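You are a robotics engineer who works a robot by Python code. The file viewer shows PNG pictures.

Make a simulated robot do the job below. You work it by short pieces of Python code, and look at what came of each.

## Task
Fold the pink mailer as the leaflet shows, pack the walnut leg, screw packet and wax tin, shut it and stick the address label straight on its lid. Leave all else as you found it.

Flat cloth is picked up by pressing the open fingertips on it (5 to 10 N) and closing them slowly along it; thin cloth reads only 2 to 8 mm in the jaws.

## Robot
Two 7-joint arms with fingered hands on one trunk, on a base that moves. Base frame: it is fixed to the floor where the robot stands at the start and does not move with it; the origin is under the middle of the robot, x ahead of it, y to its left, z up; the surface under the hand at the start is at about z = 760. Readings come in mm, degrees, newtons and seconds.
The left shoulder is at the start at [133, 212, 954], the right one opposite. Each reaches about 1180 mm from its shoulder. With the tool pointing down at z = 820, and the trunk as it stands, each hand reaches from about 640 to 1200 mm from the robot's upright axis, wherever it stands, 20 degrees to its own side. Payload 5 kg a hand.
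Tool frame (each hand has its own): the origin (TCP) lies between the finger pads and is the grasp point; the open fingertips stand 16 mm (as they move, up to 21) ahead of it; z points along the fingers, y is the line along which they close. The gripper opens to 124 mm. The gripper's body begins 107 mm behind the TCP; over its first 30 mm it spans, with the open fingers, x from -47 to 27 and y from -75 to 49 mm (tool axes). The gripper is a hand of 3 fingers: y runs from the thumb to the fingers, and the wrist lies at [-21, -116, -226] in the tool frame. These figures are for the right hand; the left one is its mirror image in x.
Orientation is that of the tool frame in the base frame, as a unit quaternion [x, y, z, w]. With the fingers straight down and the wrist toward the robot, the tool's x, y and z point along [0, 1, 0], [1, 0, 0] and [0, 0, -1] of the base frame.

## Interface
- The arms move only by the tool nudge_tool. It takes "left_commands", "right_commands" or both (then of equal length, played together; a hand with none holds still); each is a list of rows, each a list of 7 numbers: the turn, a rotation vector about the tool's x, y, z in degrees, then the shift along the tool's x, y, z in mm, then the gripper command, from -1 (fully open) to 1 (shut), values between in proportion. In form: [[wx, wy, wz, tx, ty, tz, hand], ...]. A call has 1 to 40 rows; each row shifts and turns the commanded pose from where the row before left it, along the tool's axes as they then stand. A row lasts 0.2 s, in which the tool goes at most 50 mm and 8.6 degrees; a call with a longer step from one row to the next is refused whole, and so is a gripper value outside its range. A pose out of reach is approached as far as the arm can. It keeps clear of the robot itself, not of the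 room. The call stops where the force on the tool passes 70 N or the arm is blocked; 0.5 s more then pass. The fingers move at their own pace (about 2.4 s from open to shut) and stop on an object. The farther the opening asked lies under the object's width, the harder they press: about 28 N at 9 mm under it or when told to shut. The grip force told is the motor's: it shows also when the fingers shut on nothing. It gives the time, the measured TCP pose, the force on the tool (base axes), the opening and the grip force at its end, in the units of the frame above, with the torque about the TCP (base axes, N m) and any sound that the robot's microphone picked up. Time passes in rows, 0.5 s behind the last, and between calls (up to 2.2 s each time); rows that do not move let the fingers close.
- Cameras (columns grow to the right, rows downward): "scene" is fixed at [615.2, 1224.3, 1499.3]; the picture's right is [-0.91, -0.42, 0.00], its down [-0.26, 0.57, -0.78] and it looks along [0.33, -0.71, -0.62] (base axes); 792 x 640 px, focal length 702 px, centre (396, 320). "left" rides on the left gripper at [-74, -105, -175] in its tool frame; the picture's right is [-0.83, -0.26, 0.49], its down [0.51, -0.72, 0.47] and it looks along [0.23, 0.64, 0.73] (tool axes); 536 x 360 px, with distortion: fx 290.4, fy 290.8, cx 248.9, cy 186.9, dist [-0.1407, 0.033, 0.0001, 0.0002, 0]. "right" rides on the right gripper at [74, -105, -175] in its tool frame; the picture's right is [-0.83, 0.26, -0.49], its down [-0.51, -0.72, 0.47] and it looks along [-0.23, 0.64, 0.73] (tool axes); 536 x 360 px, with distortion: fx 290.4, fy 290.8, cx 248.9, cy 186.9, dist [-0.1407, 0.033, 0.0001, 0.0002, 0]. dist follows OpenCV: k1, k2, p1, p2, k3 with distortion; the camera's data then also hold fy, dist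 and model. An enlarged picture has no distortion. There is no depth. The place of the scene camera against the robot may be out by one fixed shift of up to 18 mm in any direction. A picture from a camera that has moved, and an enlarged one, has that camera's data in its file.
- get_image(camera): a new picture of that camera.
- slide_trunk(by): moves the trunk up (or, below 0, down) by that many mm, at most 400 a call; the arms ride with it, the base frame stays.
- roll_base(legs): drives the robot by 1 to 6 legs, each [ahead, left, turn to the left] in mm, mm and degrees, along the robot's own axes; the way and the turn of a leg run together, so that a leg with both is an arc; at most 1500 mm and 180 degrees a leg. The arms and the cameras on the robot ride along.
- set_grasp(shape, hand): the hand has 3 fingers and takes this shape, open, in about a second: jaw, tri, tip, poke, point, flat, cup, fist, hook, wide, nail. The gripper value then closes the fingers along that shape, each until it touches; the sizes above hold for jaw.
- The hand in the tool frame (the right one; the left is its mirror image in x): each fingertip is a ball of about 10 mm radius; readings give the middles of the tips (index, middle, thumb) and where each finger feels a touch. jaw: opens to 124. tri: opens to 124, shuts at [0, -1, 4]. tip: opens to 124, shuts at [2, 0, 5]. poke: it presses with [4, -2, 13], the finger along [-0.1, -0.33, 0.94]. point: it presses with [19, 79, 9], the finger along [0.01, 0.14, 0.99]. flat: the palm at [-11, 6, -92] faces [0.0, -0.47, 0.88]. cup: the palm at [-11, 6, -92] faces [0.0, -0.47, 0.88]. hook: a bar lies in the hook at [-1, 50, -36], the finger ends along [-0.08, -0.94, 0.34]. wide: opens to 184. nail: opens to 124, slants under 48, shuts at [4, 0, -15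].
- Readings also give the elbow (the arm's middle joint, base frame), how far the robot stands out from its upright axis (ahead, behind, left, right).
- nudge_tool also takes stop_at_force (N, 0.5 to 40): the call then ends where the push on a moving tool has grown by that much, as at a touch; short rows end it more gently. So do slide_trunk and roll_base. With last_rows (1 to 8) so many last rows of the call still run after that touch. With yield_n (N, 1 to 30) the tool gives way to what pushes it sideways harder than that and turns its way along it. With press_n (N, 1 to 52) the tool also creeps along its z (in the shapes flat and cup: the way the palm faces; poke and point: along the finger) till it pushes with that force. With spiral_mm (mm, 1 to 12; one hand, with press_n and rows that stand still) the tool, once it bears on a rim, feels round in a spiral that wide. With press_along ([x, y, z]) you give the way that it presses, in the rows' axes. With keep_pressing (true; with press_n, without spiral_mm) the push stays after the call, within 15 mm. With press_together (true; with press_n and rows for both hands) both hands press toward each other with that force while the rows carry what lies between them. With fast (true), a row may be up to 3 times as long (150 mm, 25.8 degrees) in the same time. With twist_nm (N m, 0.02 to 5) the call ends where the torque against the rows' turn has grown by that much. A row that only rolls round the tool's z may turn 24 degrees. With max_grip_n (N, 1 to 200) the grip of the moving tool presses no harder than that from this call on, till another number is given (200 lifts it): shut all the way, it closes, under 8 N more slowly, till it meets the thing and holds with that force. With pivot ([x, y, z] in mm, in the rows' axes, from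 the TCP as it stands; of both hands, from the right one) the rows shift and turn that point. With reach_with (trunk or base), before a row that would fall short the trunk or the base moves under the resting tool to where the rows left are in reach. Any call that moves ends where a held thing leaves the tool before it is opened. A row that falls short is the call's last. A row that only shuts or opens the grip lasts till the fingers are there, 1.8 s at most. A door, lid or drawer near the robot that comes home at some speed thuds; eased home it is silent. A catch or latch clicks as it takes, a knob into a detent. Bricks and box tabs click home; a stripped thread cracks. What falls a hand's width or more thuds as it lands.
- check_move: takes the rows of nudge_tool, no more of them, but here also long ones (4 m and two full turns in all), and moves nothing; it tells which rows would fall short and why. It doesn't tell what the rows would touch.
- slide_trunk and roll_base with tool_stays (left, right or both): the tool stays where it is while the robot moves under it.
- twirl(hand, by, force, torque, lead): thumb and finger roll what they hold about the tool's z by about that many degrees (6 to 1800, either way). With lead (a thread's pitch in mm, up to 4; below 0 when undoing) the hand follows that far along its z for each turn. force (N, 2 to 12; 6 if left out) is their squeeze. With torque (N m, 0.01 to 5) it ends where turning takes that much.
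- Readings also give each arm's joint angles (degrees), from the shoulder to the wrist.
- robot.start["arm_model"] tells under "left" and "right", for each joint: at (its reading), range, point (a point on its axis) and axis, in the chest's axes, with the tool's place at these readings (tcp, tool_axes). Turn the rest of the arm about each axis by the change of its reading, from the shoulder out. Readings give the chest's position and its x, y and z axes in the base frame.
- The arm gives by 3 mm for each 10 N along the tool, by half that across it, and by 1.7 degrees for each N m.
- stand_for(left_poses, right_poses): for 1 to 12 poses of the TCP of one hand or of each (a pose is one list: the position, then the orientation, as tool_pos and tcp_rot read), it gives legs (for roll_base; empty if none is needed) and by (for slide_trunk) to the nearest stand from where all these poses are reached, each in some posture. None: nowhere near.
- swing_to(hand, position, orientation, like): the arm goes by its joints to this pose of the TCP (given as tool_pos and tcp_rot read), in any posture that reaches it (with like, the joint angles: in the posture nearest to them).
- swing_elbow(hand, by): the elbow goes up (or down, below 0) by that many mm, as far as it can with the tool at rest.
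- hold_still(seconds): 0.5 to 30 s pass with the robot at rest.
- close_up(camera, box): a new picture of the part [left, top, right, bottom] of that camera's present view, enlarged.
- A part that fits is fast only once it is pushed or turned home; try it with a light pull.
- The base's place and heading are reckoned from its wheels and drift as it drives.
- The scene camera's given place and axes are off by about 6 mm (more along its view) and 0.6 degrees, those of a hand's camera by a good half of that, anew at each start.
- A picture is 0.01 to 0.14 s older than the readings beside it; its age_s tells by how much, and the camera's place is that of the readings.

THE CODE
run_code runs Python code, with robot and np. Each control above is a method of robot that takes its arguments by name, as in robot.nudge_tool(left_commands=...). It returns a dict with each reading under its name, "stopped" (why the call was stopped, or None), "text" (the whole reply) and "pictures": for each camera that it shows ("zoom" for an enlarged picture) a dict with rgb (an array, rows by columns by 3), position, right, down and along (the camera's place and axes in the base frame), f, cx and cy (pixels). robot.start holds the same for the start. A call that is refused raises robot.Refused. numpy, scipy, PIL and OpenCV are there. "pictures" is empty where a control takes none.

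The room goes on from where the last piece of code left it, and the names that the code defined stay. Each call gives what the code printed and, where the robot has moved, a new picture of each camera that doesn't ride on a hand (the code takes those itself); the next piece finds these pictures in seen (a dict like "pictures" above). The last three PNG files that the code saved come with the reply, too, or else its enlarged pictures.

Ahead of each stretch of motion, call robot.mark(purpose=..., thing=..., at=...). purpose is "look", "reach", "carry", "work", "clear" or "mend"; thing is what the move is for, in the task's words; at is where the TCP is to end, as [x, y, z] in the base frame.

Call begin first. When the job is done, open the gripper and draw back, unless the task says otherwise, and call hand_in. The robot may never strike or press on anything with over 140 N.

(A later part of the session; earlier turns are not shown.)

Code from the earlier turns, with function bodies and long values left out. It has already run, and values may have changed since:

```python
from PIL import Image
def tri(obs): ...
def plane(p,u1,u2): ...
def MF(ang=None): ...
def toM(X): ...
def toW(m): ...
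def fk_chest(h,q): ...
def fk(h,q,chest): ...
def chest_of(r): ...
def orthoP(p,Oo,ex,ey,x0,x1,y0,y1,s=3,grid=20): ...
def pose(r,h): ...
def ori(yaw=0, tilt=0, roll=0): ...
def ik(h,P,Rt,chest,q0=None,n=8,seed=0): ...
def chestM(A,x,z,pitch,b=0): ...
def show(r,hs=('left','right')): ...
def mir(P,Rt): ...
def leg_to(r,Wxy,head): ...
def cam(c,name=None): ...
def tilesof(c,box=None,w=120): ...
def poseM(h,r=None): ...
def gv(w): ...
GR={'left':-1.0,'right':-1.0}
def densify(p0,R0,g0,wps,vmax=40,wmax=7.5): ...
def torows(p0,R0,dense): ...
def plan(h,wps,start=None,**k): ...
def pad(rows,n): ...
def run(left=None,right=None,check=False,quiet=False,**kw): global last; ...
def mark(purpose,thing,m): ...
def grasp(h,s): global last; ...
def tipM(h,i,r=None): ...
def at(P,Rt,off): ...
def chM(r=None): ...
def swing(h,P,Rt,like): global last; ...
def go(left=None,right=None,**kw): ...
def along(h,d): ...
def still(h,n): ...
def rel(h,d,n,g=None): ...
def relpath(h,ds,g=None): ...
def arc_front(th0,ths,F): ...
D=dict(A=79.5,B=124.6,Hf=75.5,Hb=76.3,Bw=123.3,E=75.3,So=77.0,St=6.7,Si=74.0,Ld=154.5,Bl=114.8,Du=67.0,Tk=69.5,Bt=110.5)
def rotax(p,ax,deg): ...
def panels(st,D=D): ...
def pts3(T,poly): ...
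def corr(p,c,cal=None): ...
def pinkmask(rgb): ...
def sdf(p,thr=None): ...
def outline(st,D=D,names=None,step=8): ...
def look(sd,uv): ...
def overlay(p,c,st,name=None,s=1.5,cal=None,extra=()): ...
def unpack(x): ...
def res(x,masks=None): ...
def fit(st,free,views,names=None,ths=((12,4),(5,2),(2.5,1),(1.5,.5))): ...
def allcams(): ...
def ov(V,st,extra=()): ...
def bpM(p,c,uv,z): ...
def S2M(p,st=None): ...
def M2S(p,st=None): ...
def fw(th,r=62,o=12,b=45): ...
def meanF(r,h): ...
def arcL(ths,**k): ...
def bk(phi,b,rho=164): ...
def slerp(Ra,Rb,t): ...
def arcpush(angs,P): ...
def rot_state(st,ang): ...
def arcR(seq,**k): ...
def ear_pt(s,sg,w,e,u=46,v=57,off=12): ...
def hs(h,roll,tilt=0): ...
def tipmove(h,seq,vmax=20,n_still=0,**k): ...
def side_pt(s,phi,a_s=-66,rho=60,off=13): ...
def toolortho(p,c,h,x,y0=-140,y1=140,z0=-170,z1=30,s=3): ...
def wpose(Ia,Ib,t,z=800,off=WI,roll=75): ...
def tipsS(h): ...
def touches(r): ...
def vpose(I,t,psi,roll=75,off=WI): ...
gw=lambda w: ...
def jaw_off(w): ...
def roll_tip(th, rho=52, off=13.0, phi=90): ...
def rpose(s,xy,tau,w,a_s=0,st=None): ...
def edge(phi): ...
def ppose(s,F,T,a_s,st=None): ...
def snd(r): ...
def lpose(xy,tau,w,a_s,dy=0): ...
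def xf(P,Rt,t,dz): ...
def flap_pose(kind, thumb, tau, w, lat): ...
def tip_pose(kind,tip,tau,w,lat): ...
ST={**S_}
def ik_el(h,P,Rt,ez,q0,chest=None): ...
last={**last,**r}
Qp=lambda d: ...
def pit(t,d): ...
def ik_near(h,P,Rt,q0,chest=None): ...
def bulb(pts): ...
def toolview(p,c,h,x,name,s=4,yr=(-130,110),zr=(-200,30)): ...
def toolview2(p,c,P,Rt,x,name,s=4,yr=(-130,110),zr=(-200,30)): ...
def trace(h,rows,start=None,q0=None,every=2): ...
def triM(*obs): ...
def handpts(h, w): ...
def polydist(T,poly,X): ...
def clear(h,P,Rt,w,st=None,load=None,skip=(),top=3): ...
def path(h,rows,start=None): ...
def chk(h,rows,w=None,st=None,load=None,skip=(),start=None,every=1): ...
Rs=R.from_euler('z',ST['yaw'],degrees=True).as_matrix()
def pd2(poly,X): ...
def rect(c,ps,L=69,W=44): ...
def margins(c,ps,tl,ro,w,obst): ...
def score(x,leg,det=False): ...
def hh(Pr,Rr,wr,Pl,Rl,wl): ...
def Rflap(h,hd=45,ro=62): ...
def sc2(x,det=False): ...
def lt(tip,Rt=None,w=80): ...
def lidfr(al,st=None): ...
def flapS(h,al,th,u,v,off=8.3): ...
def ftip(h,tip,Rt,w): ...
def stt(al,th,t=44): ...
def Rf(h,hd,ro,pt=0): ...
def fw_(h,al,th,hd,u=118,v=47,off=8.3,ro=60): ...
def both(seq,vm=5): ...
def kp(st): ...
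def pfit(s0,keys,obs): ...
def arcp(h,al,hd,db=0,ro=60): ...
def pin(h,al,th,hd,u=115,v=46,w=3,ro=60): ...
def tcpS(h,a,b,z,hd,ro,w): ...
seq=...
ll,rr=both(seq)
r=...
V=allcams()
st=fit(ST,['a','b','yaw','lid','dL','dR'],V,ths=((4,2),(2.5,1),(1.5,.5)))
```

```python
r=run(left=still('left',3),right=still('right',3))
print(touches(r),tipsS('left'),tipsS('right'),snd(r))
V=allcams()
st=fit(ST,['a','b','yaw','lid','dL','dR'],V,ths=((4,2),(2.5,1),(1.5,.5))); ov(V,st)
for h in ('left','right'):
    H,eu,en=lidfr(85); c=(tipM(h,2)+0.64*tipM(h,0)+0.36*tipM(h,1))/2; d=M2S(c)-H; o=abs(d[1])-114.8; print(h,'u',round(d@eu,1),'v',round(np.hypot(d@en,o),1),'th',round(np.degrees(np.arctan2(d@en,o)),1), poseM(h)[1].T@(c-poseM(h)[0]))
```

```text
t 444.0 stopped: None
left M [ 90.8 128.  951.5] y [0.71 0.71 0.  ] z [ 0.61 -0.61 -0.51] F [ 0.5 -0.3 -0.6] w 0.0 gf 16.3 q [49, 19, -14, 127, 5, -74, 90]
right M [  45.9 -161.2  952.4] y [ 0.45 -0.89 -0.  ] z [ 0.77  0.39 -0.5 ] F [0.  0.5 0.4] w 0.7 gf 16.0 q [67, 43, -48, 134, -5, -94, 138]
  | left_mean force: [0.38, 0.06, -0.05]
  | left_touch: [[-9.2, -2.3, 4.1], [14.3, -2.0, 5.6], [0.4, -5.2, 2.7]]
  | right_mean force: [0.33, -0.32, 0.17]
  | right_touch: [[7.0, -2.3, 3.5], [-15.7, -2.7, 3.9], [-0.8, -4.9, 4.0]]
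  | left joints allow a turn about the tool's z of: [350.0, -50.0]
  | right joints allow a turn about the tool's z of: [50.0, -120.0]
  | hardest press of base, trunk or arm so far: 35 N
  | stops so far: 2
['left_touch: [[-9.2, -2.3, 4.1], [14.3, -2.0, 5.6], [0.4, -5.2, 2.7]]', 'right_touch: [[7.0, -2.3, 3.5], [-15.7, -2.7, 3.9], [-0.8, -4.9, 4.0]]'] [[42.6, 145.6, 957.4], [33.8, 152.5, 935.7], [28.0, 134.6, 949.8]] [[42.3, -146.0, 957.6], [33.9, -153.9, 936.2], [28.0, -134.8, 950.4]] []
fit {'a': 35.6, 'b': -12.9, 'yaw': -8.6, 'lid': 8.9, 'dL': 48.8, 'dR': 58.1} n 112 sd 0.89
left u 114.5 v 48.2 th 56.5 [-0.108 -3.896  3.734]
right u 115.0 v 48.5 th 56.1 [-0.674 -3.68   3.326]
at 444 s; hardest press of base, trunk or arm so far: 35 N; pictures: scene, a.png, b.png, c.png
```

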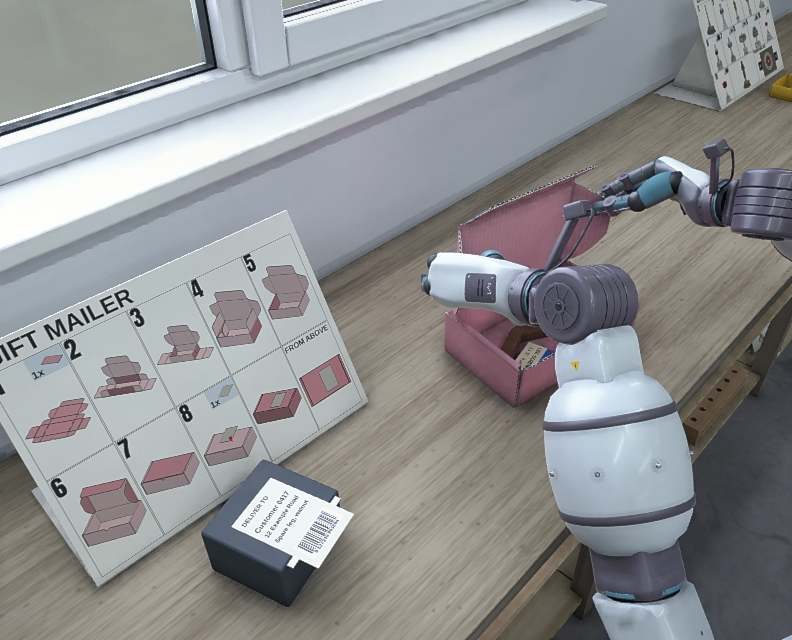

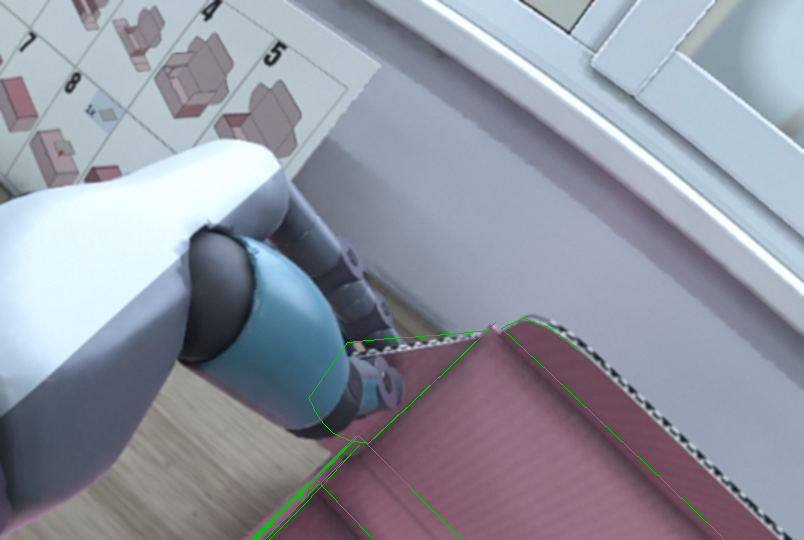

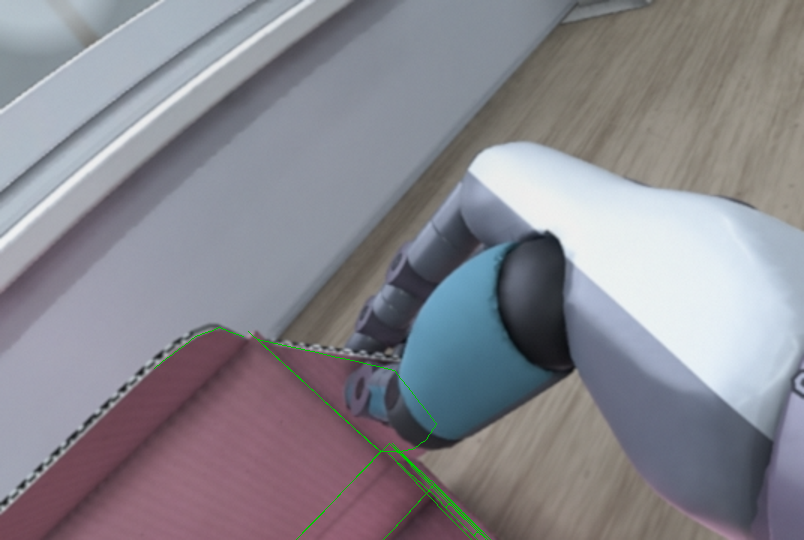

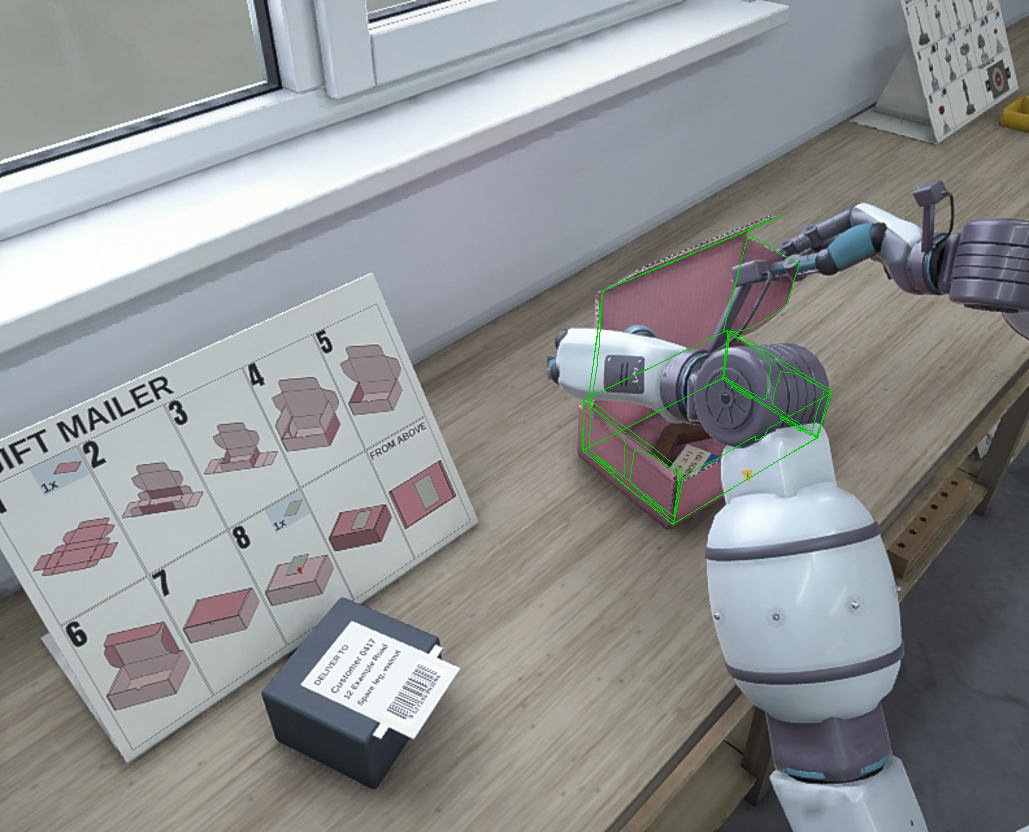

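```python
def pin2(h,al,th,hd,ro,u=115,v=48): Rt=Rf(h,hd,ro); return (at(S2M(flapS(h,al,th,u,v,0)),Rt,(0,-3.5,3.7)),Rt,1)
seq=[(lambda h:pin2(h,84,70,58,60),2),(lambda h:pin2(h,82,85,62,60),2),(lambda h:pin2(h,78,98,66,61),3),(lambda h:pin2(h,68,99,66,63),3),(lambda h:pin2(h,58,99,66,66),3)]
ll,rr=both(seq)
mark('work','lid and dust flaps of the mailer',pin2('right',58,99,66,66)[0])
r=go(left=ll,right=rr); print(touches(r),tipsS('left'),tipsS('right'),snd(r))
V=allcams()
st=fit(stt(58,99,45),['a','b','yaw','lid','dL','dR'],V,ths=((8,3),(4,2),(2.5,1),(1.5,.5))); ov(V,st)
```

```text
t 447.1 stopped: None
left M [ 32.2 107.1 917.7] y [0.52 0.85 0.  ] z [ 0.78 -0.48 -0.39] F [-1.1 10.8  6.8] w 0.0 gf 15.6 q [38, 14, -20, 133, -21, -71, 106]
right M [  -3.2 -121.9  917.3] y [ 0.25 -0.97  0.01] z [ 0.89  0.22 -0.39] F [-5.3 -8.8  9.1] w 0.7 gf 15.2 q [54, 28, -48, 133, -34, -103, 137]
  | left_touch: [[-11.3, 3.2, 7.9], [10.5, -0.9, 11.7], [0.9, -10.0, -6.2]]
  | right_touch: [[8.8, 2.8, 8.1], [-11.8, -0.7, 10.6], [-1.5, -9.0, -5.1]]
  | left joints allow a turn about the tool's z of: [330.0, -70.0]
  | right joints allow a turn about the tool's z of: [80.0, -200.0]
  | hardest press of base, trunk or arm so far: 35 N
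  | stops so far: 2
['left_touch: [[-11.3, 3.2, 7.9], [10.5, -0.9, 11.7], [0.9, -10.0, -6.2]]', 'right_touch: [[8.8, 2.8, 8.1], [-11.8, -0.7, 10.6], [-1.5, -9.0, -5.1]]'] [[-10.8, 120.5, 924.4], [-20.9, 121.4, 901.7], [-23.2, 101.8, 916.9]] [[-10.8, -119.5, 923.2], [-21.2, -119.6, 901.8], [-23.3, -100.9, 915.5]] []
fit {'a': 31.9, 'b': -16.1, 'yaw': -10.1, 'lid': 33.4, 'dL': 100.1, 'dR': 100.2} n 97 sd 0.88
at 447 s; hardest press of base, trunk or arm so far: 35 N; pictures: scene, a.png, b.png, c.png
```

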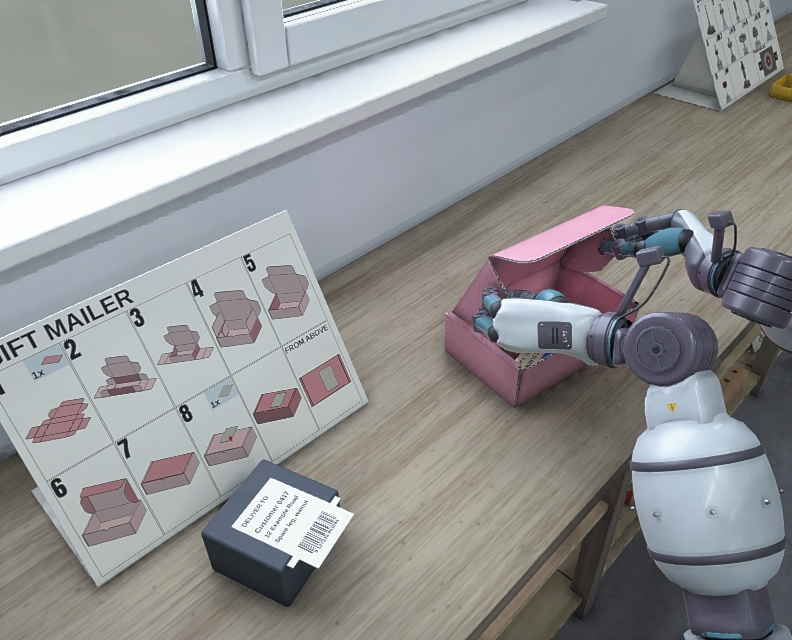

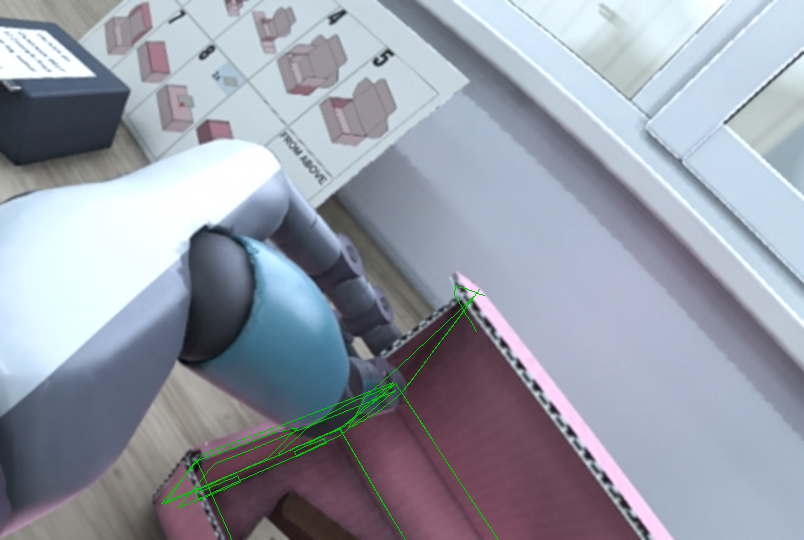

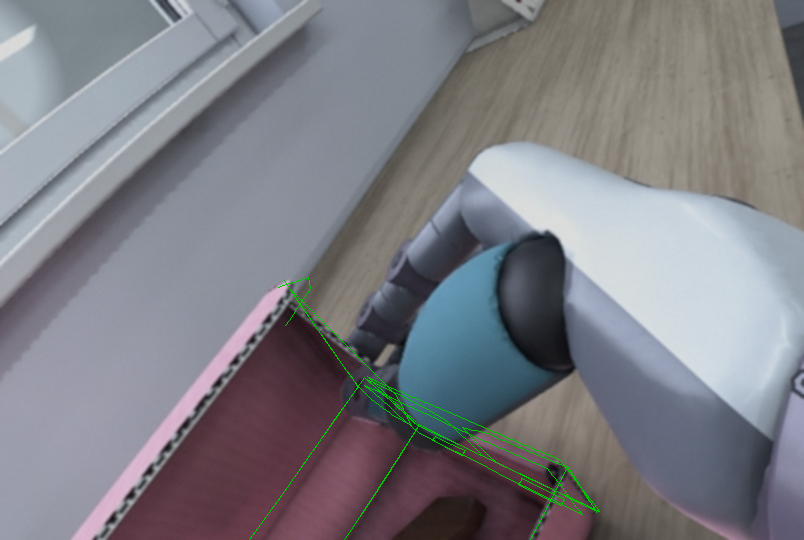

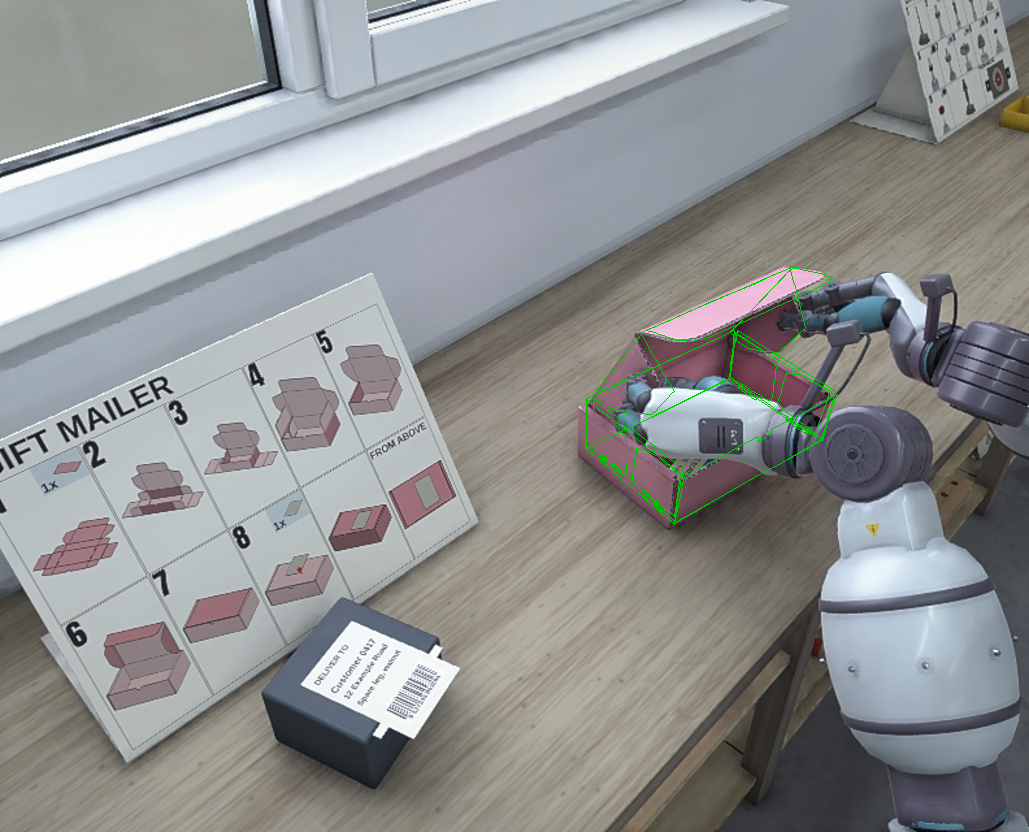

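```python
print([l for l in r['text'].split('\n') if 'torque' in l])
z1=robot.close_up(camera='scene',box=[430,240,550,337])['pictures']['zoom']; Image.fromarray(z1['rgb']).save('a.png')
z2=robot.close_up(camera='scene',box=[530,215,650,312])['pictures']['zoom']; Image.fromarray(z2['rgb']).save('b.png')
z3=robot.close_up(camera='left',box=[90,170,350,345])['pictures']['zoom']; z4=robot.close_up(camera='right',box=[160,170,420,345])['pictures']['zoom']
g=lambda a:(255*(a/255.)**0.65).astype(np.uint8)
Image.fromarray(np.vstack([g(z3['rgb']),g(z4['rgb'])])).resize((804,1080),Image.BICUBIC).save('c.png')
```

```text
['left_ft_torque: [-0.22, -0.27, 0.49]', 'right_ft_torque: [-0.1, -0.29, -0.41]']
at 447 s; hardest press of base, trunk or arm so far: 35 N; pictures: a.png, b.png, c.png
```

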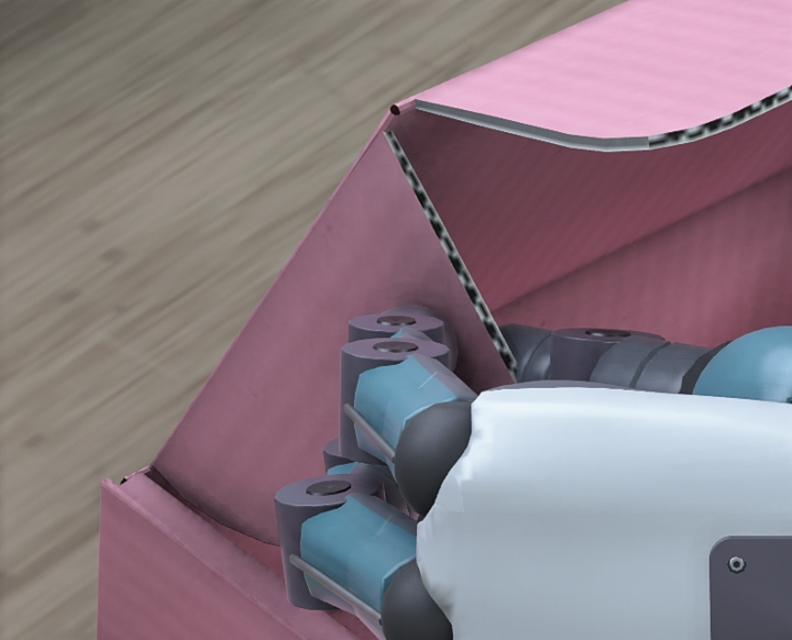

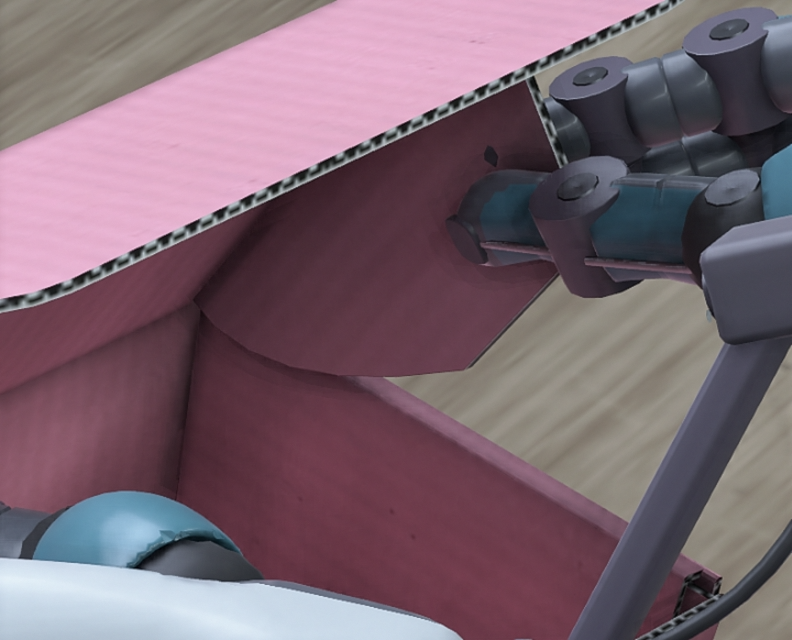

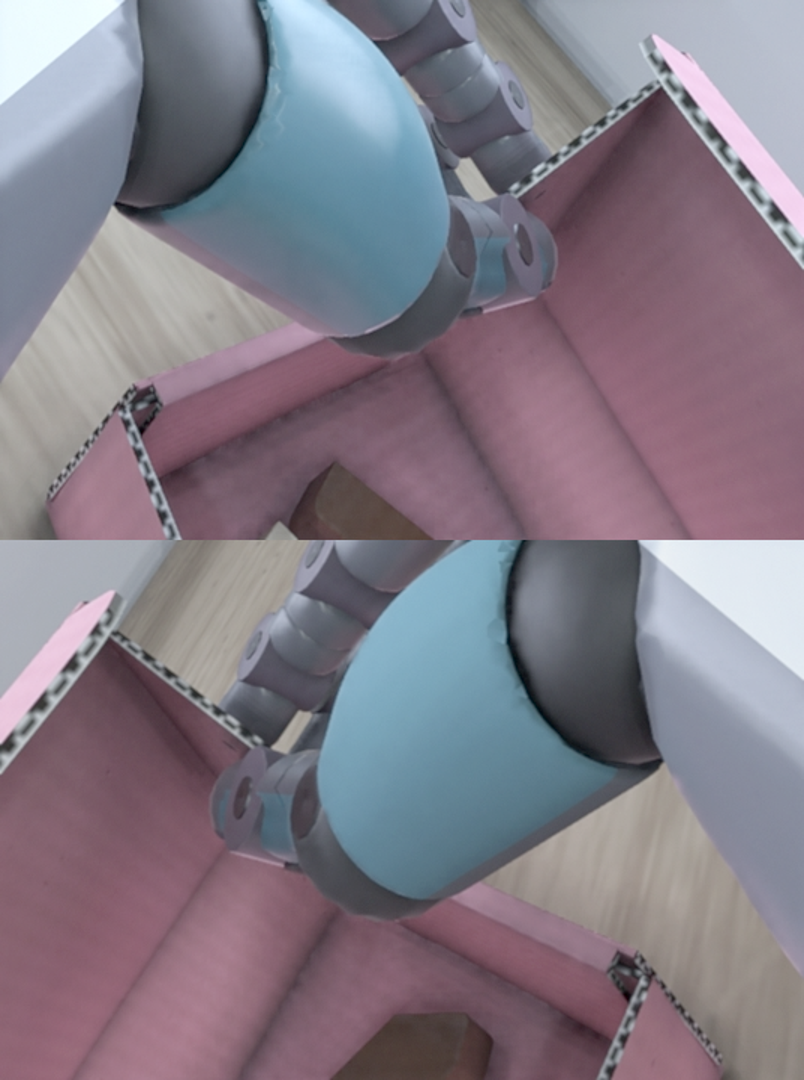

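```python
seq=[(lambda h:pin2(h,50,98,67,71),3),(lambda h:pin2(h,43,96,67,76),3),(lambda h:pin2(h,37,94,67,80),3)]
ll,rr=both(seq)
Ll,Lr=path('left',ll),path('right',rr)
print(hh(*Lr[-1][:2],0,*Ll[-1][:2],0), clear('left',*Ll[-1][:2],0,stt(37,92,45),top=7,skip=('dL',)))
trace('left',ll,every=20); trace('right',rr,every=20)
print(robot.check_move(left_commands=ll,right_commands=rr)['text'])
```

```text
(75, 'wrist', 'wrist') [(3, 'oL', 'middletip'), (4, 'iL', 'middletip'), (7, 'efL', 'middletip'), (24, 't', 'thumb1'), (25, 'f', 'thumb2'), (26, 'lid', 'indextip'), (39, 'ekL', 'middletip')]
0 [ 30. 106. 911.] [ 37.  14. -20. 132. -22. -69. 108.] 0.0 el [-524.  303.  712.] (array([-351.,  207.,  837.]), 178)
8 [ 15. 109. 871.] [ 26.  12. -18. 128. -32. -47. 121.] 0.0 el [-607.  291.  704.] (array([-405.,  207.,  786.]), 217)
0 [  -6. -121.  911.] [  53.   29.  -49.  133.  -35. -101.  139.] 0.0 el [-413. -424.  783.] (array([-312., -232.,  872.]), 165)
8 [ -21. -120.  871.] [ 47.  32. -53. 129. -49. -92. 155.] 0.0 el [-462. -445.  774.] (array([-350., -244.,  821.]), 171)
every row is in reach
left fingertips at the last pose, as now bent (base frame): [[806.0, 454.0, 874.0], [800.0, 455.0, 850.0], [787.0, 443.0, 866.0]]
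right fingertips at the last pose, as now bent (base frame): [[689.0, 251.0, 873.0], [684.0, 256.0, 851.0], [688.0, 274.0, 866.0]]
at 447 s; hardest press of base, trunk or arm so far: 35 N; pictures: scene
```

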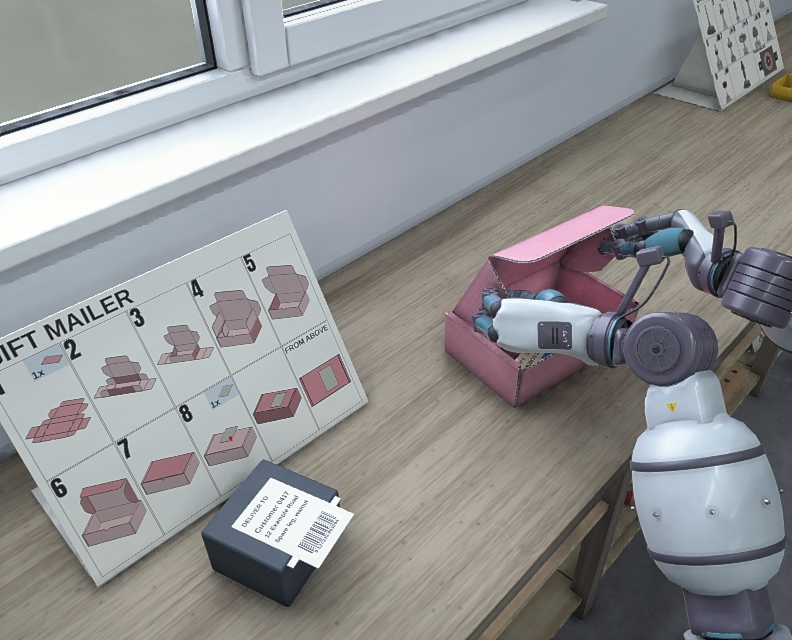

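```python
seq=[(lambda h:pin2(h,50,98,67,71),3),(lambda h:pin2(h,43,96,67,75),3),(lambda h:pin2(h,38,93,67,78),3)]
ll,rr=both(seq)
mark('work','lid and dust flaps of the mailer',pin2('right',38,93,67,78)[0])
r=go(left=ll,right=rr,max_grip_n=11); print(touches(r),tipsS('left'),tipsS('right'),snd(r))
print([l for l in r['text'].split('\n') if 'torque' in l])
V=allcams()
st=fit(stt(38,93,45),['lid','t'],V,ths=((8,3),(4,2),(2.5,1),(1.5,.5)))
z1=robot.close_up(camera='scene',box=[430,230,670,424])['pictures']['zoom']; overlay(z1,'scene',st,'c.png',s=1.3)
overlay(V[0][0],'left',st,'a.png'); overlay(V[1][0],'right',st,'b.png')
```

```text
t 449.5 stopped: None
left M [ 17.  107.5 870.4] y [0.54 0.84 0.  ] z [ 0.82 -0.52 -0.22] F [-0.7  6.6  2.4] w 0.0 gf 10.6 q [27, 13, -18, 129, -29, -50, 118]
right M [ -20.6 -119.3  871.9] y [ 0.25 -0.97 -0.  ] z [ 0.95  0.24 -0.21] F [-0.5 -6.5  3.8] w 0.0 gf 10.4 q [47, 31, -53, 130, -47, -92, 153]
  | left_touch: [[-11.0, 2.7, 8.0], [13.3, 0.1, 11.1], [2.0, -10.5, -7.4]]
  | right_touch: [[8.6, 2.1, 8.4], [-14.7, -2.3, 8.5], [-2.3, -10.8, -6.6]]
  | left joints allow a turn about the tool's z of: [300.0, -120.0]
  | right joints allow a turn about the tool's z of: [110.0, -170.0]
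  | hardest press of base, trunk or arm so far: 35 N
  | stops so far: 2
['left_touch: [[-11.0, 2.7, 8.0], [13.3, 0.1, 11.1], [2.0, -10.5, -7.4]]', 'right_touch: [[8.6, 2.1, 8.4], [-14.7, -2.3, 8.5], [-2.3, -10.8, -6.6]]'] [[-26.3, 120.1, 878.5], [-32.5, 119.2, 854.1], [-38.9, 99.7, 868.6]] [[-27.9, -119.3, 879.7], [-35.5, -120.1, 855.6], [-41.7, -100.7, 868.9]] []
['left_ft_torque: [-0.16, -0.23, 0.32]', 'right_ft_torque: [0.0, -0.21, -0.28]']
fit {'lid': 57.1, 't': 39.2} n 58 sd 0.86
at 449 s; hardest press of base, trunk or arm so far: 35 N; pictures: scene, c.png, a.png, b.png
```

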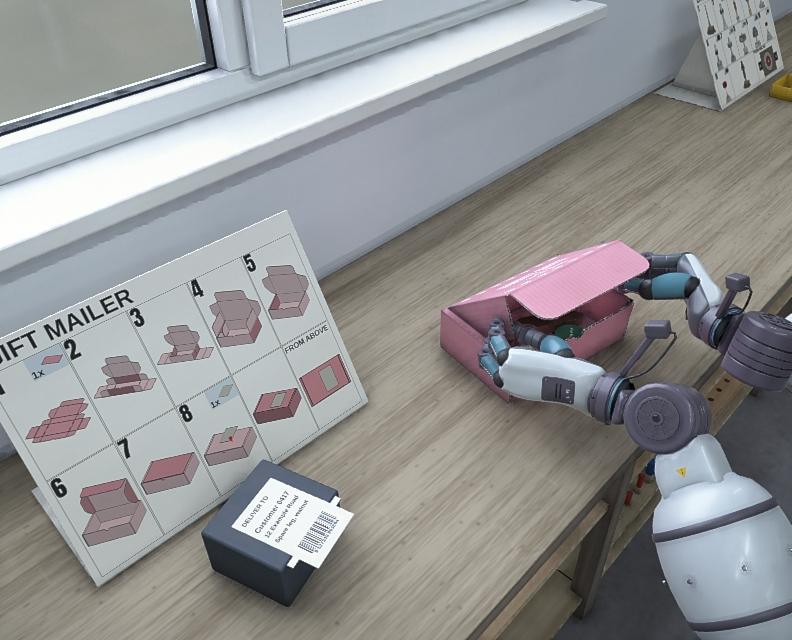

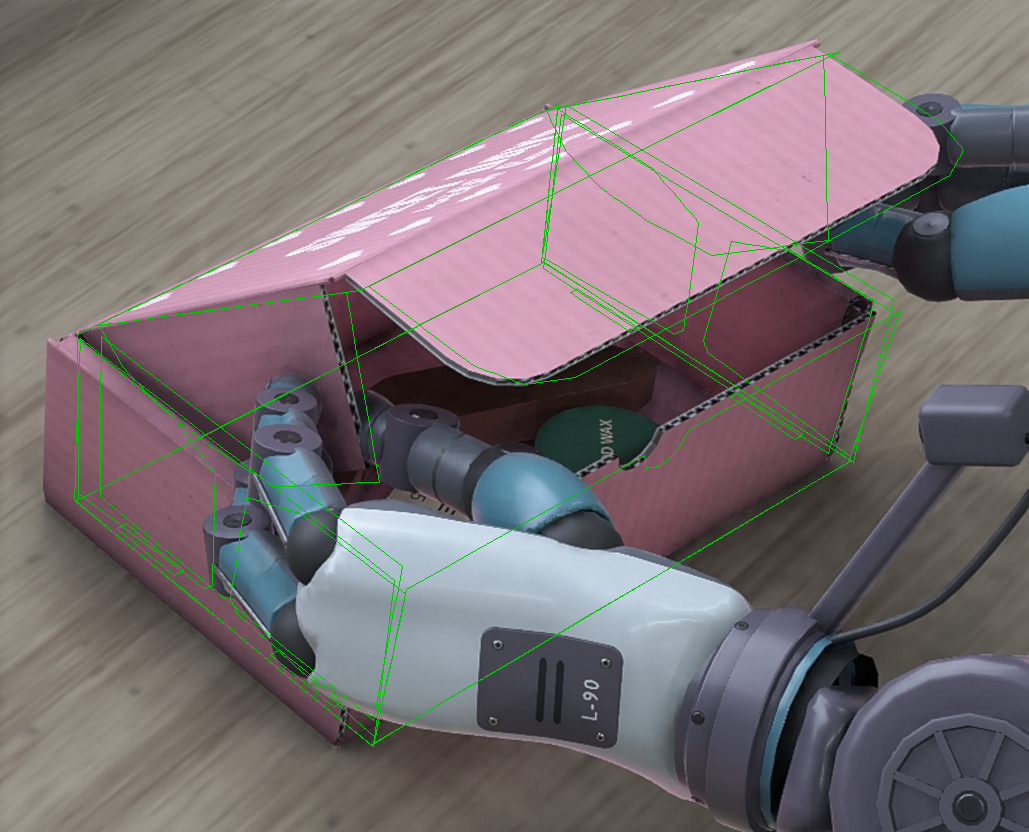

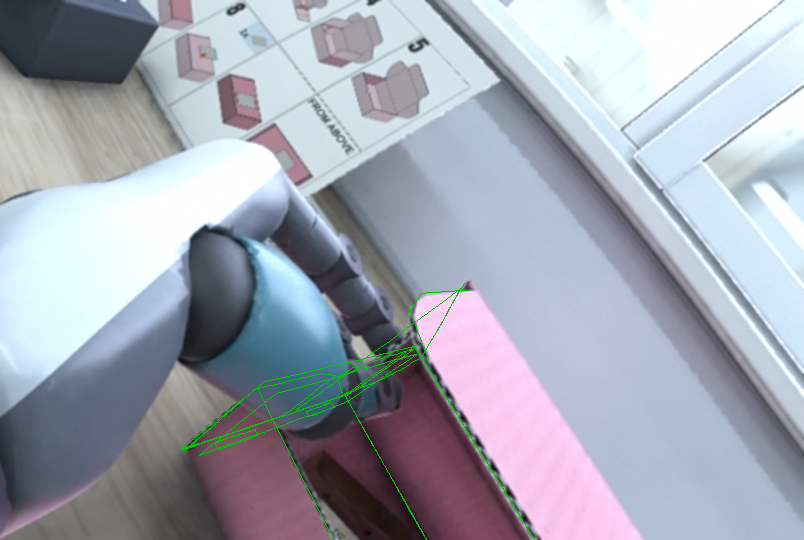

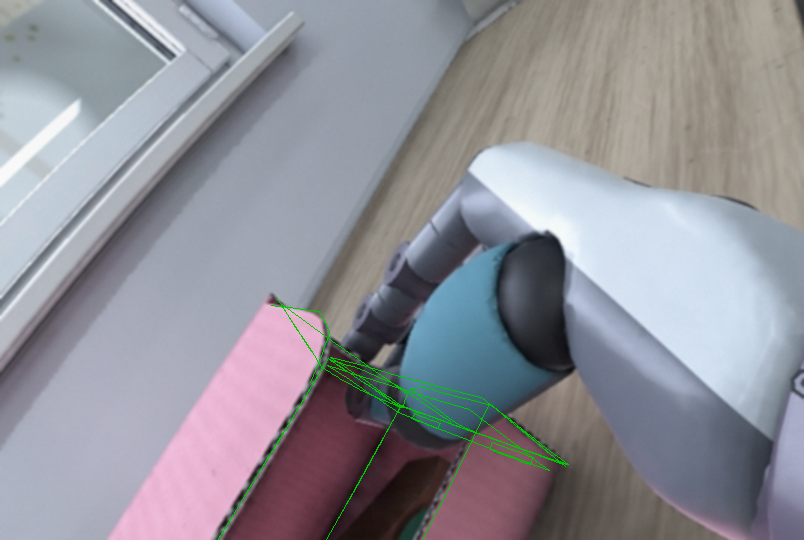

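```python
pl,pr,ps=V[0][0],V[1][0],V[2][0]
s0=stt(38,93,45)
ob_s=[(z1,'scene',n,np.array(uv)/1.3) for n,uv in (('kL',(52,340)),('kLb',(46,500)),('fLb',(339,742)),('fR',(873,312)),('fRb',(832,455)),('lL',(335,280)),('lR',(817,43)),('hR',(549,106)))]
s1=pfit(s0,['a','b','yaw','lid'],ob_s)
ob_h=[(pl,'left','lL',np.array([468,283])/1.5),(pl,'left','fLb',np.array([184,447])/1.5),(pr,'right','lR',np.array([272,297])/1.5),(pr,'right','fRb',np.array([566,463])/1.5)]
s2=pfit(s0,['a','b','yaw','lid'],ob_h)
sa=fit(s1,['a','b','yaw','lid','t'],[V[2]],ths=((3,1.5),(2,1),(1.5,.5)))
sb=fit(s2,['a','b','yaw','lid','t'],V[:2],ths=((3,1.5),(2,1),(1.5,.5)))
overlay(z1,'scene',sa,'c.png',s=1.3)
overlay(V[0][0],'left',sb,'a.png'); overlay(V[1][0],'right',sb,'b.png')
```

```text
{'a': 41.1, 'b': -6.9, 'yaw': -9.8, 'lid': 56.1} [ 1.6 -3.9  4.5 -2.1  2.1 -0.7  3.   0.7 -0.7  3.9 -2.5 -0.4  0.1  1.2
 -8.   2.3]
{'a': 36.1, 'b': -11.7, 'yaw': -9.1, 'lid': 56.5} [ 0.  -0.7  0.7  2.2  0.6 -0.3 -0.9  2. ]
fit {'a': 39.5, 'b': -5.6, 'yaw': -8.6, 'lid': 55.5, 't': 47.1} n 43 sd 0.85
fit {'a': 36.2, 'b': -11.1, 'yaw': -8.3, 'lid': 56.8, 't': 42.4} n 34 sd 0.58
at 449 s; hardest press of base, trunk or arm so far: 35 N; pictures: c.png, a.png, b.png
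```

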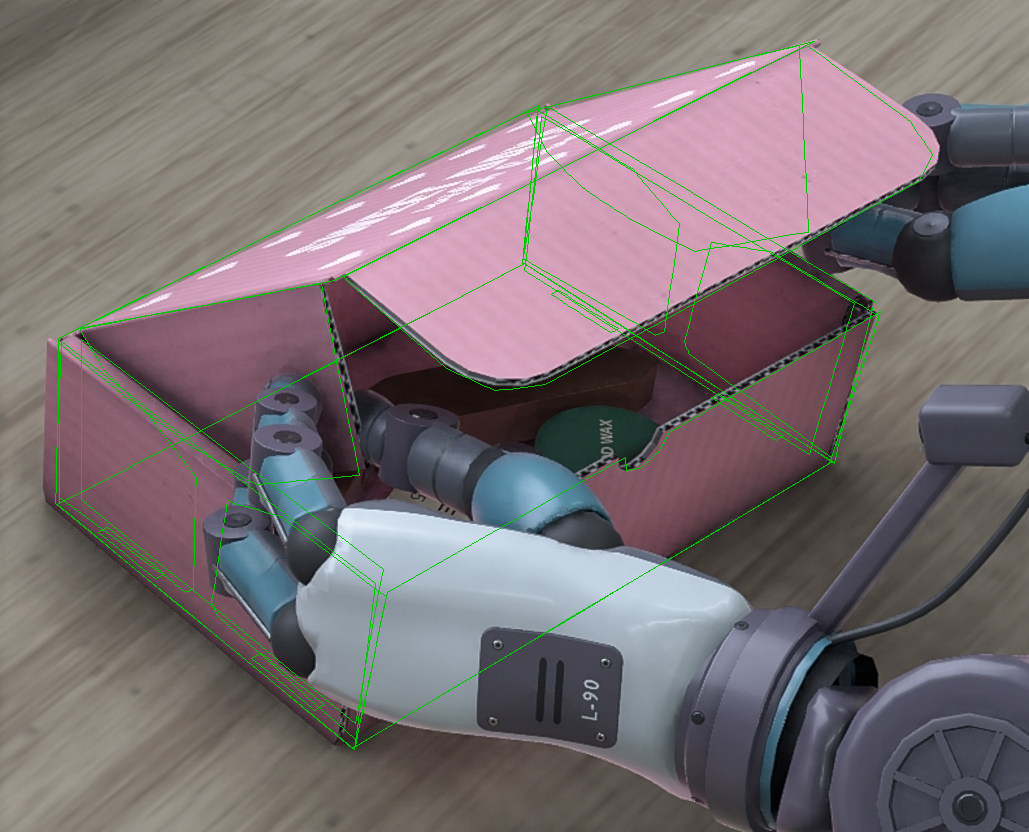

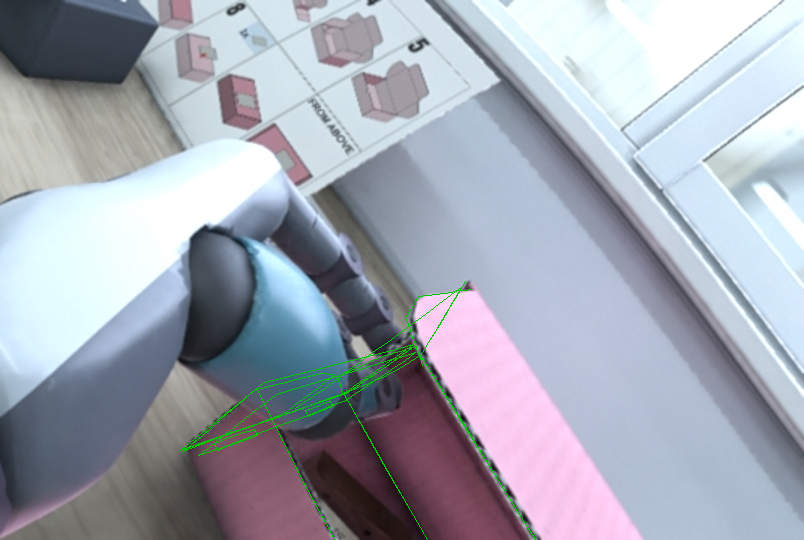

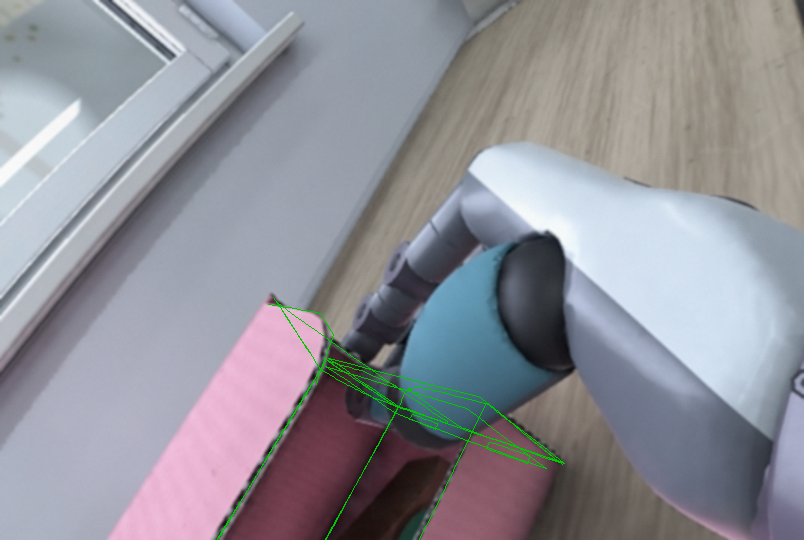

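```python
ST.update(a=37.5,b=-9.5,yaw=-8.7,lid=56,dL=90,dR=90,t=44)
def tuckS(al,t,s,off,b=0):
    H,eu,en=lidfr(al); tt=np.radians(t); return H+D['Ld']*eu+s*(np.cos(tt)*eu+np.sin(tt)*en)+off*(np.sin(tt)*eu-np.cos(tt)*en)+[0,b,0]
WT=108
def thp(al,t,s,off,tilt,b=-8,w=None):
    w=w or WT; Rt=ori(ST['yaw'],tilt); return (at(S2M(tuckS(al,t,s,off,b)),Rt,(0,-w/2-9.5,2.5)),Rt,gv(w))
Pl,Rl=poseM('left'); Pr,Rr=poseM('right'); g34=gv(34)
top=thp(37.2,44,50,19,-17)
GRs=GR['left']; GR['left']=g34
st0=(Pl+Rs@np.array([0,3,0]),Rl)
l2=plan('left',[(S2M([-80,127,874]),Rl,g34,16),(S2M([-105,178,905]),slerp(Rl,top[1],.12),gv(50),25),(S2M([-90,165,985]),slerp(Rl,top[1],.45),gv(80),30),(S2M([-45,55,990]),slerp(Rl,top[1],.85),gv(WT),32),(top[0]+[0,3,22],top[1],gv(WT),25),top+(10,)],start=st0,wmax=8.3)
GR['left']=GRs
ll=rel('left',Rs@np.array([0,3,0]),4,g34)+l2
print(len(ll)); chk('left',ll); print([hh(Pr,Rr,0,P,Rt,w)[0] for P,Rt,w in path('left',ll)]); trace('left',ll,every=6)
# the right hand's backing pose
Rb=ori(ST['yaw']+35,0,38); WB=100
back=ftip('right',[94,-90,823],Rb,WB); print(clear('right',*back[:2],WB,top=6), ik_near('right',*back[:2],last['right_joint angles'])[0].round())
for al,t,s,tl in ((37.2,44,50,-17),(37,70,48,-8),(36,90,46,2),(34,104,44,8),(27,104,44,12),(20.5,103,44,15)):
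    p_=thp(al,t,s,9.5,tl); print(al,t,tuckS(al,t,s,9.5).round(),tuckS(al,t,69,0).round(),clear('left',*p_[:2],WT,stt(al,90,t),top=4),hh(*back[:2],WB,*p_[:2],WT))
```

```text
27
0 [-38. 113. 870.] [(7, 'oL', 'middletip'), (8, 'dL', 'indextip'), (12, 'efL', 'middletip')] bulb 210 
1 [-38. 114. 870.] [(8, 'oL', 'middletip'), (9, 'dL', 'indextip'), (13, 'efL', 'middletip')] bulb 210 
2 [-38. 115. 870.] [(8, 'oL', 'middletip'), (10, 'dL', 'indextip'), (13, 'efL', 'middletip')] bulb 210 
3 [-38. 116. 870.] [(9, 'oL', 'middletip'), (11, 'dL', 'indextip'), (14, 'efL', 'middletip')] bulb 210 
4 [-52. 119. 872.] [(10, 'dL', 'thumbtip'), (12, 'oL', 'middletip'), (16, 'efL', 'middletip')] bulb 224 
5 [-66. 123. 873.] [(15, 'dL', 'thumbtip'), (16, 'oL', 'middletip'), (19, 'efL', 'middletip')] bulb 237 
6 [-80. 127. 874.] [(20, 'oL', 'middletip'), (23, 'efL', 'middletip'), (23, 'f', 'thumbtip')] bulb 251 
7 [-88. 144. 884.] [(30, 't', 'thumbtip'), (35, 'dL', 'thumbtip'), (35, 'f', 'thumbtip')] bulb 250 
8 [-97. 161. 895.] [(32, 't', 'thumbtip'), (48, 'f', 'thumbtip'), (49, 'oL', 'thumbtip')] bulb 252 
9 [-105.  178.  905.] [(41, 't', 'thumbtip'), (65, 'f', 'thumbtip'), (66, 'oL', 'thumbtip')] bulb 256 
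10 [-102.  175.  921.] [(34, 't', 'thumbtip'), (73, 'dL', 'thumbtip'), (77, 'lid', 'thumbtip')] bulb 250 
11 [-99. 173. 937.] [(31, 't', 'thumbtip'), (75, 'lid', 'indextip'), (78, 'dL', 'indextip')] bulb 249 
12 [-96. 170. 953.] [(35, 't', 'thumbtip'), (73, 'lid', 'indextip'), (76, 'dL', 'indextip')] bulb 256 
13 [-93. 168. 969.] [(44, 't', 'thumbtip'), (75, 'lid', 'indextip'), (78, 'dL', 'indextip')] bulb 268 
14 [-90. 165. 985.] [(56, 't', 'thumbtip'), (79, 'lid', 'indextip'), (82, 'dL', 'indextip')] bulb 283 
15 [-82. 147. 986.] [(51, 't', 'thumbtip'), (63, 'lid', 'indextip'), (66, 'dL', 'indextip')] bulb 286 
16 [-75. 128. 987.] [(49, 't', 'thumbtip'), (52, 'lid', 'middletip'), (55, 'dL', 'middletip')] bulb 292 
17 [-68. 110. 988.] [(43, 'lid', 'middletip'), (45, 'dL', 'middletip'), (45, 't', 'middletip')] bulb 302 
18 [-60.  92. 988.] [(42, 'dL', 'middletip'), (42, 'lid', 'middletip'), (43, 't', 'middletip')] bulb 314 
19 [-52.  73. 989.] [(48, 'lid', 'middletip'), (48, 't', 'middletip'), (50, 'dL', 'middletip')] bulb 327 
20 [-45.  55. 990.] [(53, 'lid', 'middletip'), (55, 't', 'middletip'), (62, 'dL', 'middletip')] bulb 340 
21 [-40.  35. 977.] [(44, 'lid', 'middletip'), (49, 't', 'thumbtip'), (70, 'dL', 'middletip')] bulb 338 
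22 [-36.  15. 965.] [(35, 'lid', 'middletip'), (39, 't', 'thumbtip'), (83, 'dL', 'middletip')] bulb 336 
23 [-31.  -5. 952.] [(26, 'lid', 'indextip'), (29, 't', 'thumbtip'), (94, 'k', 'indextip')] bulb 333 
24 [-31.  -6. 945.] [(20, 'lid', 'indextip'), (22, 't', 'thumbtip'), (87, 'k', 'indextip')] bulb 327 
25 [-31.  -7. 937.] [(14, 't', 'thumbtip'), (15, 'lid', 'indextip'), (81, 'k', 'indextip')] bulb 322 
26 [-30.  -8. 930.] [(7, 't', 'thumbtip'), (9, 'lid', 'indextip'), (75, 'k', 'indextip')] bulb 316 
[76, 77, 77, 78, 82, 87, 93, 123, 153, 183, 201, 205, 202, 201, 203, 191, 178, 167, 157, 148, 140, 131, 124, 106, 101, 97, 92]
0 [ 17. 108. 870.] [ 27.  13. -19. 129. -29. -50. 118.] 0.0 el [-597.  298.  705.] (array([-398.,  210.,  792.]), 210)
6 [-22. 128. 874.] [ 22.  15. -17. 134. -29. -50. 118.] 0.0 el [-638.  319.  712.] (array([-438.,  231.,  797.]), 251)
12 [-32. 173. 953.] [ 42.  47. -16. 142.  19. -71.  99.] 0.0 el [-503.  548.  854.] (array([-353.,  401.,  957.]), 256)
18 [ -8.  90. 988.] [ 80.  39. -36. 127.  48. -98.  70.] 0.0 el [-291.  492.  943.] (array([-187.,  328., 1074.]), 314)
24 [  6. -11. 945.] [  93.   24.  -52.  109.   52. -110.   54.] 0.0 el [-191.  372.  980.] (array([ -93.,  189., 1087.]), 327)
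26 [  6. -13. 930.] [  92.   24.  -53.  109.   51. -109.   54.] 0.0 el [-195.  373.  973.] (array([ -95.,  188., 1076.]), 316)
[(0, 'k', 'indextip'), (7, 'lid', 'indextip'), (17, 'ekR', 'middletip'), (18, 'dR', 'indextip'), (19, 'oR', 'middletip'), (21, 'iR', 'middletip')] [ 61.  32. -17.  96.  74. -76.  10.]
37.2 44 [-91.   0. 937.] [-109.    0.  925.] [(-2, 't', 'thumbtip'), (2, 'lid', 'indextip'), (68, 'k', 'indextip'), (86, 'f', 'thumbtip')] (102, 'indextip', 'indextip')
37 70 [-86.   0. 914.] [-98.   0. 895.] [(-2, 't', 'thumbtip'), (6, 'lid', 'middletip'), (59, 'k', 'indextip'), (64, 'f', 'thumbtip')] (96, 'indextip', 'indextip')
36 90 [-77.   0. 899.] [-83.   0. 875.] [(-2, 't', 'thumbtip'), (19, 'lid', 'indextip'), (49, 'f', 'thumbtip'), (59, 'k', 'middletip')] (95, 'indextip', 'indextip')
34 104 [-69.   0. 888.] [-69.   0. 861.] [(-2, 't', 'thumbtip'), (11, 'lid', 'thumb2'), (40, 'f', 'thumbtip'), (58, 'k', 'indextip')] (93, 'index2', 'indextip')
27 104 [-74.   0. 869.] [-70.   0. 842.] [(-2, 't', 'thumbtip'), (9, 'lid', 'thumb2'), (21, 'f', 'thumbtip'), (52, 'k', 'middletip')] (90, 'indextip', 'indextip')
20.5 103 [-77.   0. 851.] [-71.   0. 825.] [(-2, 't', 'thumbtip'), (3, 'f', 'thumbtip'), (7, 'lid', 'thumb2'), (45, 'k', 'indextip')] (85, 'indextip', 'indextip')
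at 449 s; hardest press of base, trunk or arm so far: 35 N; pictures: none, as the robot has not moved
```

```python
rr=rel('right',Rs@np.array([0,-4,0]),4)
mark('reach','tuck flap of the mailer',top[0])
r=go(left=ll,right=rr); print(touches(r),tipsS('left'),tipsS('right'),snd(r))
V=allcams()
sa=fit(ST,['a','b','yaw','lid','t'],[V[2]],ths=((6,2),(3,1.5),(2,1),(1.5,.5)))
sb=fit(ST,['a','b','yaw','lid','t'],V[:2],ths=((6,2),(3,1.5),(2,1),(1.5,.5)))
z1=robot.close_up(camera='scene',box=[430,230,670,424])['pictures']['zoom']; overlay(z1,'scene',sa,'c.png',s=1.3)
overlay(V[0][0],'left',sb,'a.png'); overlay(V[1][0],'right',sb,'b.png')
```

```text
t 456.5 stopped: None
left M [  7.  -14.4 927.9] y [ 0.94 -0.16 -0.3 ] z [-0.3   0.05 -0.95] F [-0.2  0.5  0.4] w 108.6 gf 0.0 q [101, 28, -64, 109, 59, -101, 59]
right M [ -19.9 -120.8  868.8] y [ 0.25 -0.97 -0.  ] z [ 0.94  0.25 -0.22] F [-0.2 -0.9  1. ] w 0.0 gf 11.2 q [47, 32, -52, 130, -46, -92, 152]
  | right_touch: [[9.3, -0.2, 8.2], [-14.9, -2.1, 8.4], [1.3, -9.2, -4.1]]
  | left joints allow a turn about the tool's z of: [210.0, -140.0]
  | right joints allow a turn about the tool's z of: [110.0, -170.0]
  | hardest press of base, trunk or arm so far: 35 N
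  | stops so far: 2
['right_touch: [[9.3, -0.2, 8.2], [-14.9, -2.1, 8.4], [1.3, -9.2, -4.1]]'] [[30.8, -18.8, 904.1], [30.3, 5.8, 903.8], [-92.3, -9.6, 943.6]] [[-31.5, -122.3, 876.5], [-37.1, -123.8, 852.5], [-41.6, -103.7, 869.2]] []
fit {'a': 37.3, 'b': -11.5, 'yaw': -9.1, 'lid': 58.6, 't': 33.1} n 48 sd 0.83
fit {'a': 36.4, 'b': -10.0, 'yaw': -8.9, 'lid': 56.8, 't': 41.0} n 48 sd 0.71
at 457 s; hardest press of base, trunk or arm so far: 35 N; pictures: scene, c.png, a.png, b.png
```

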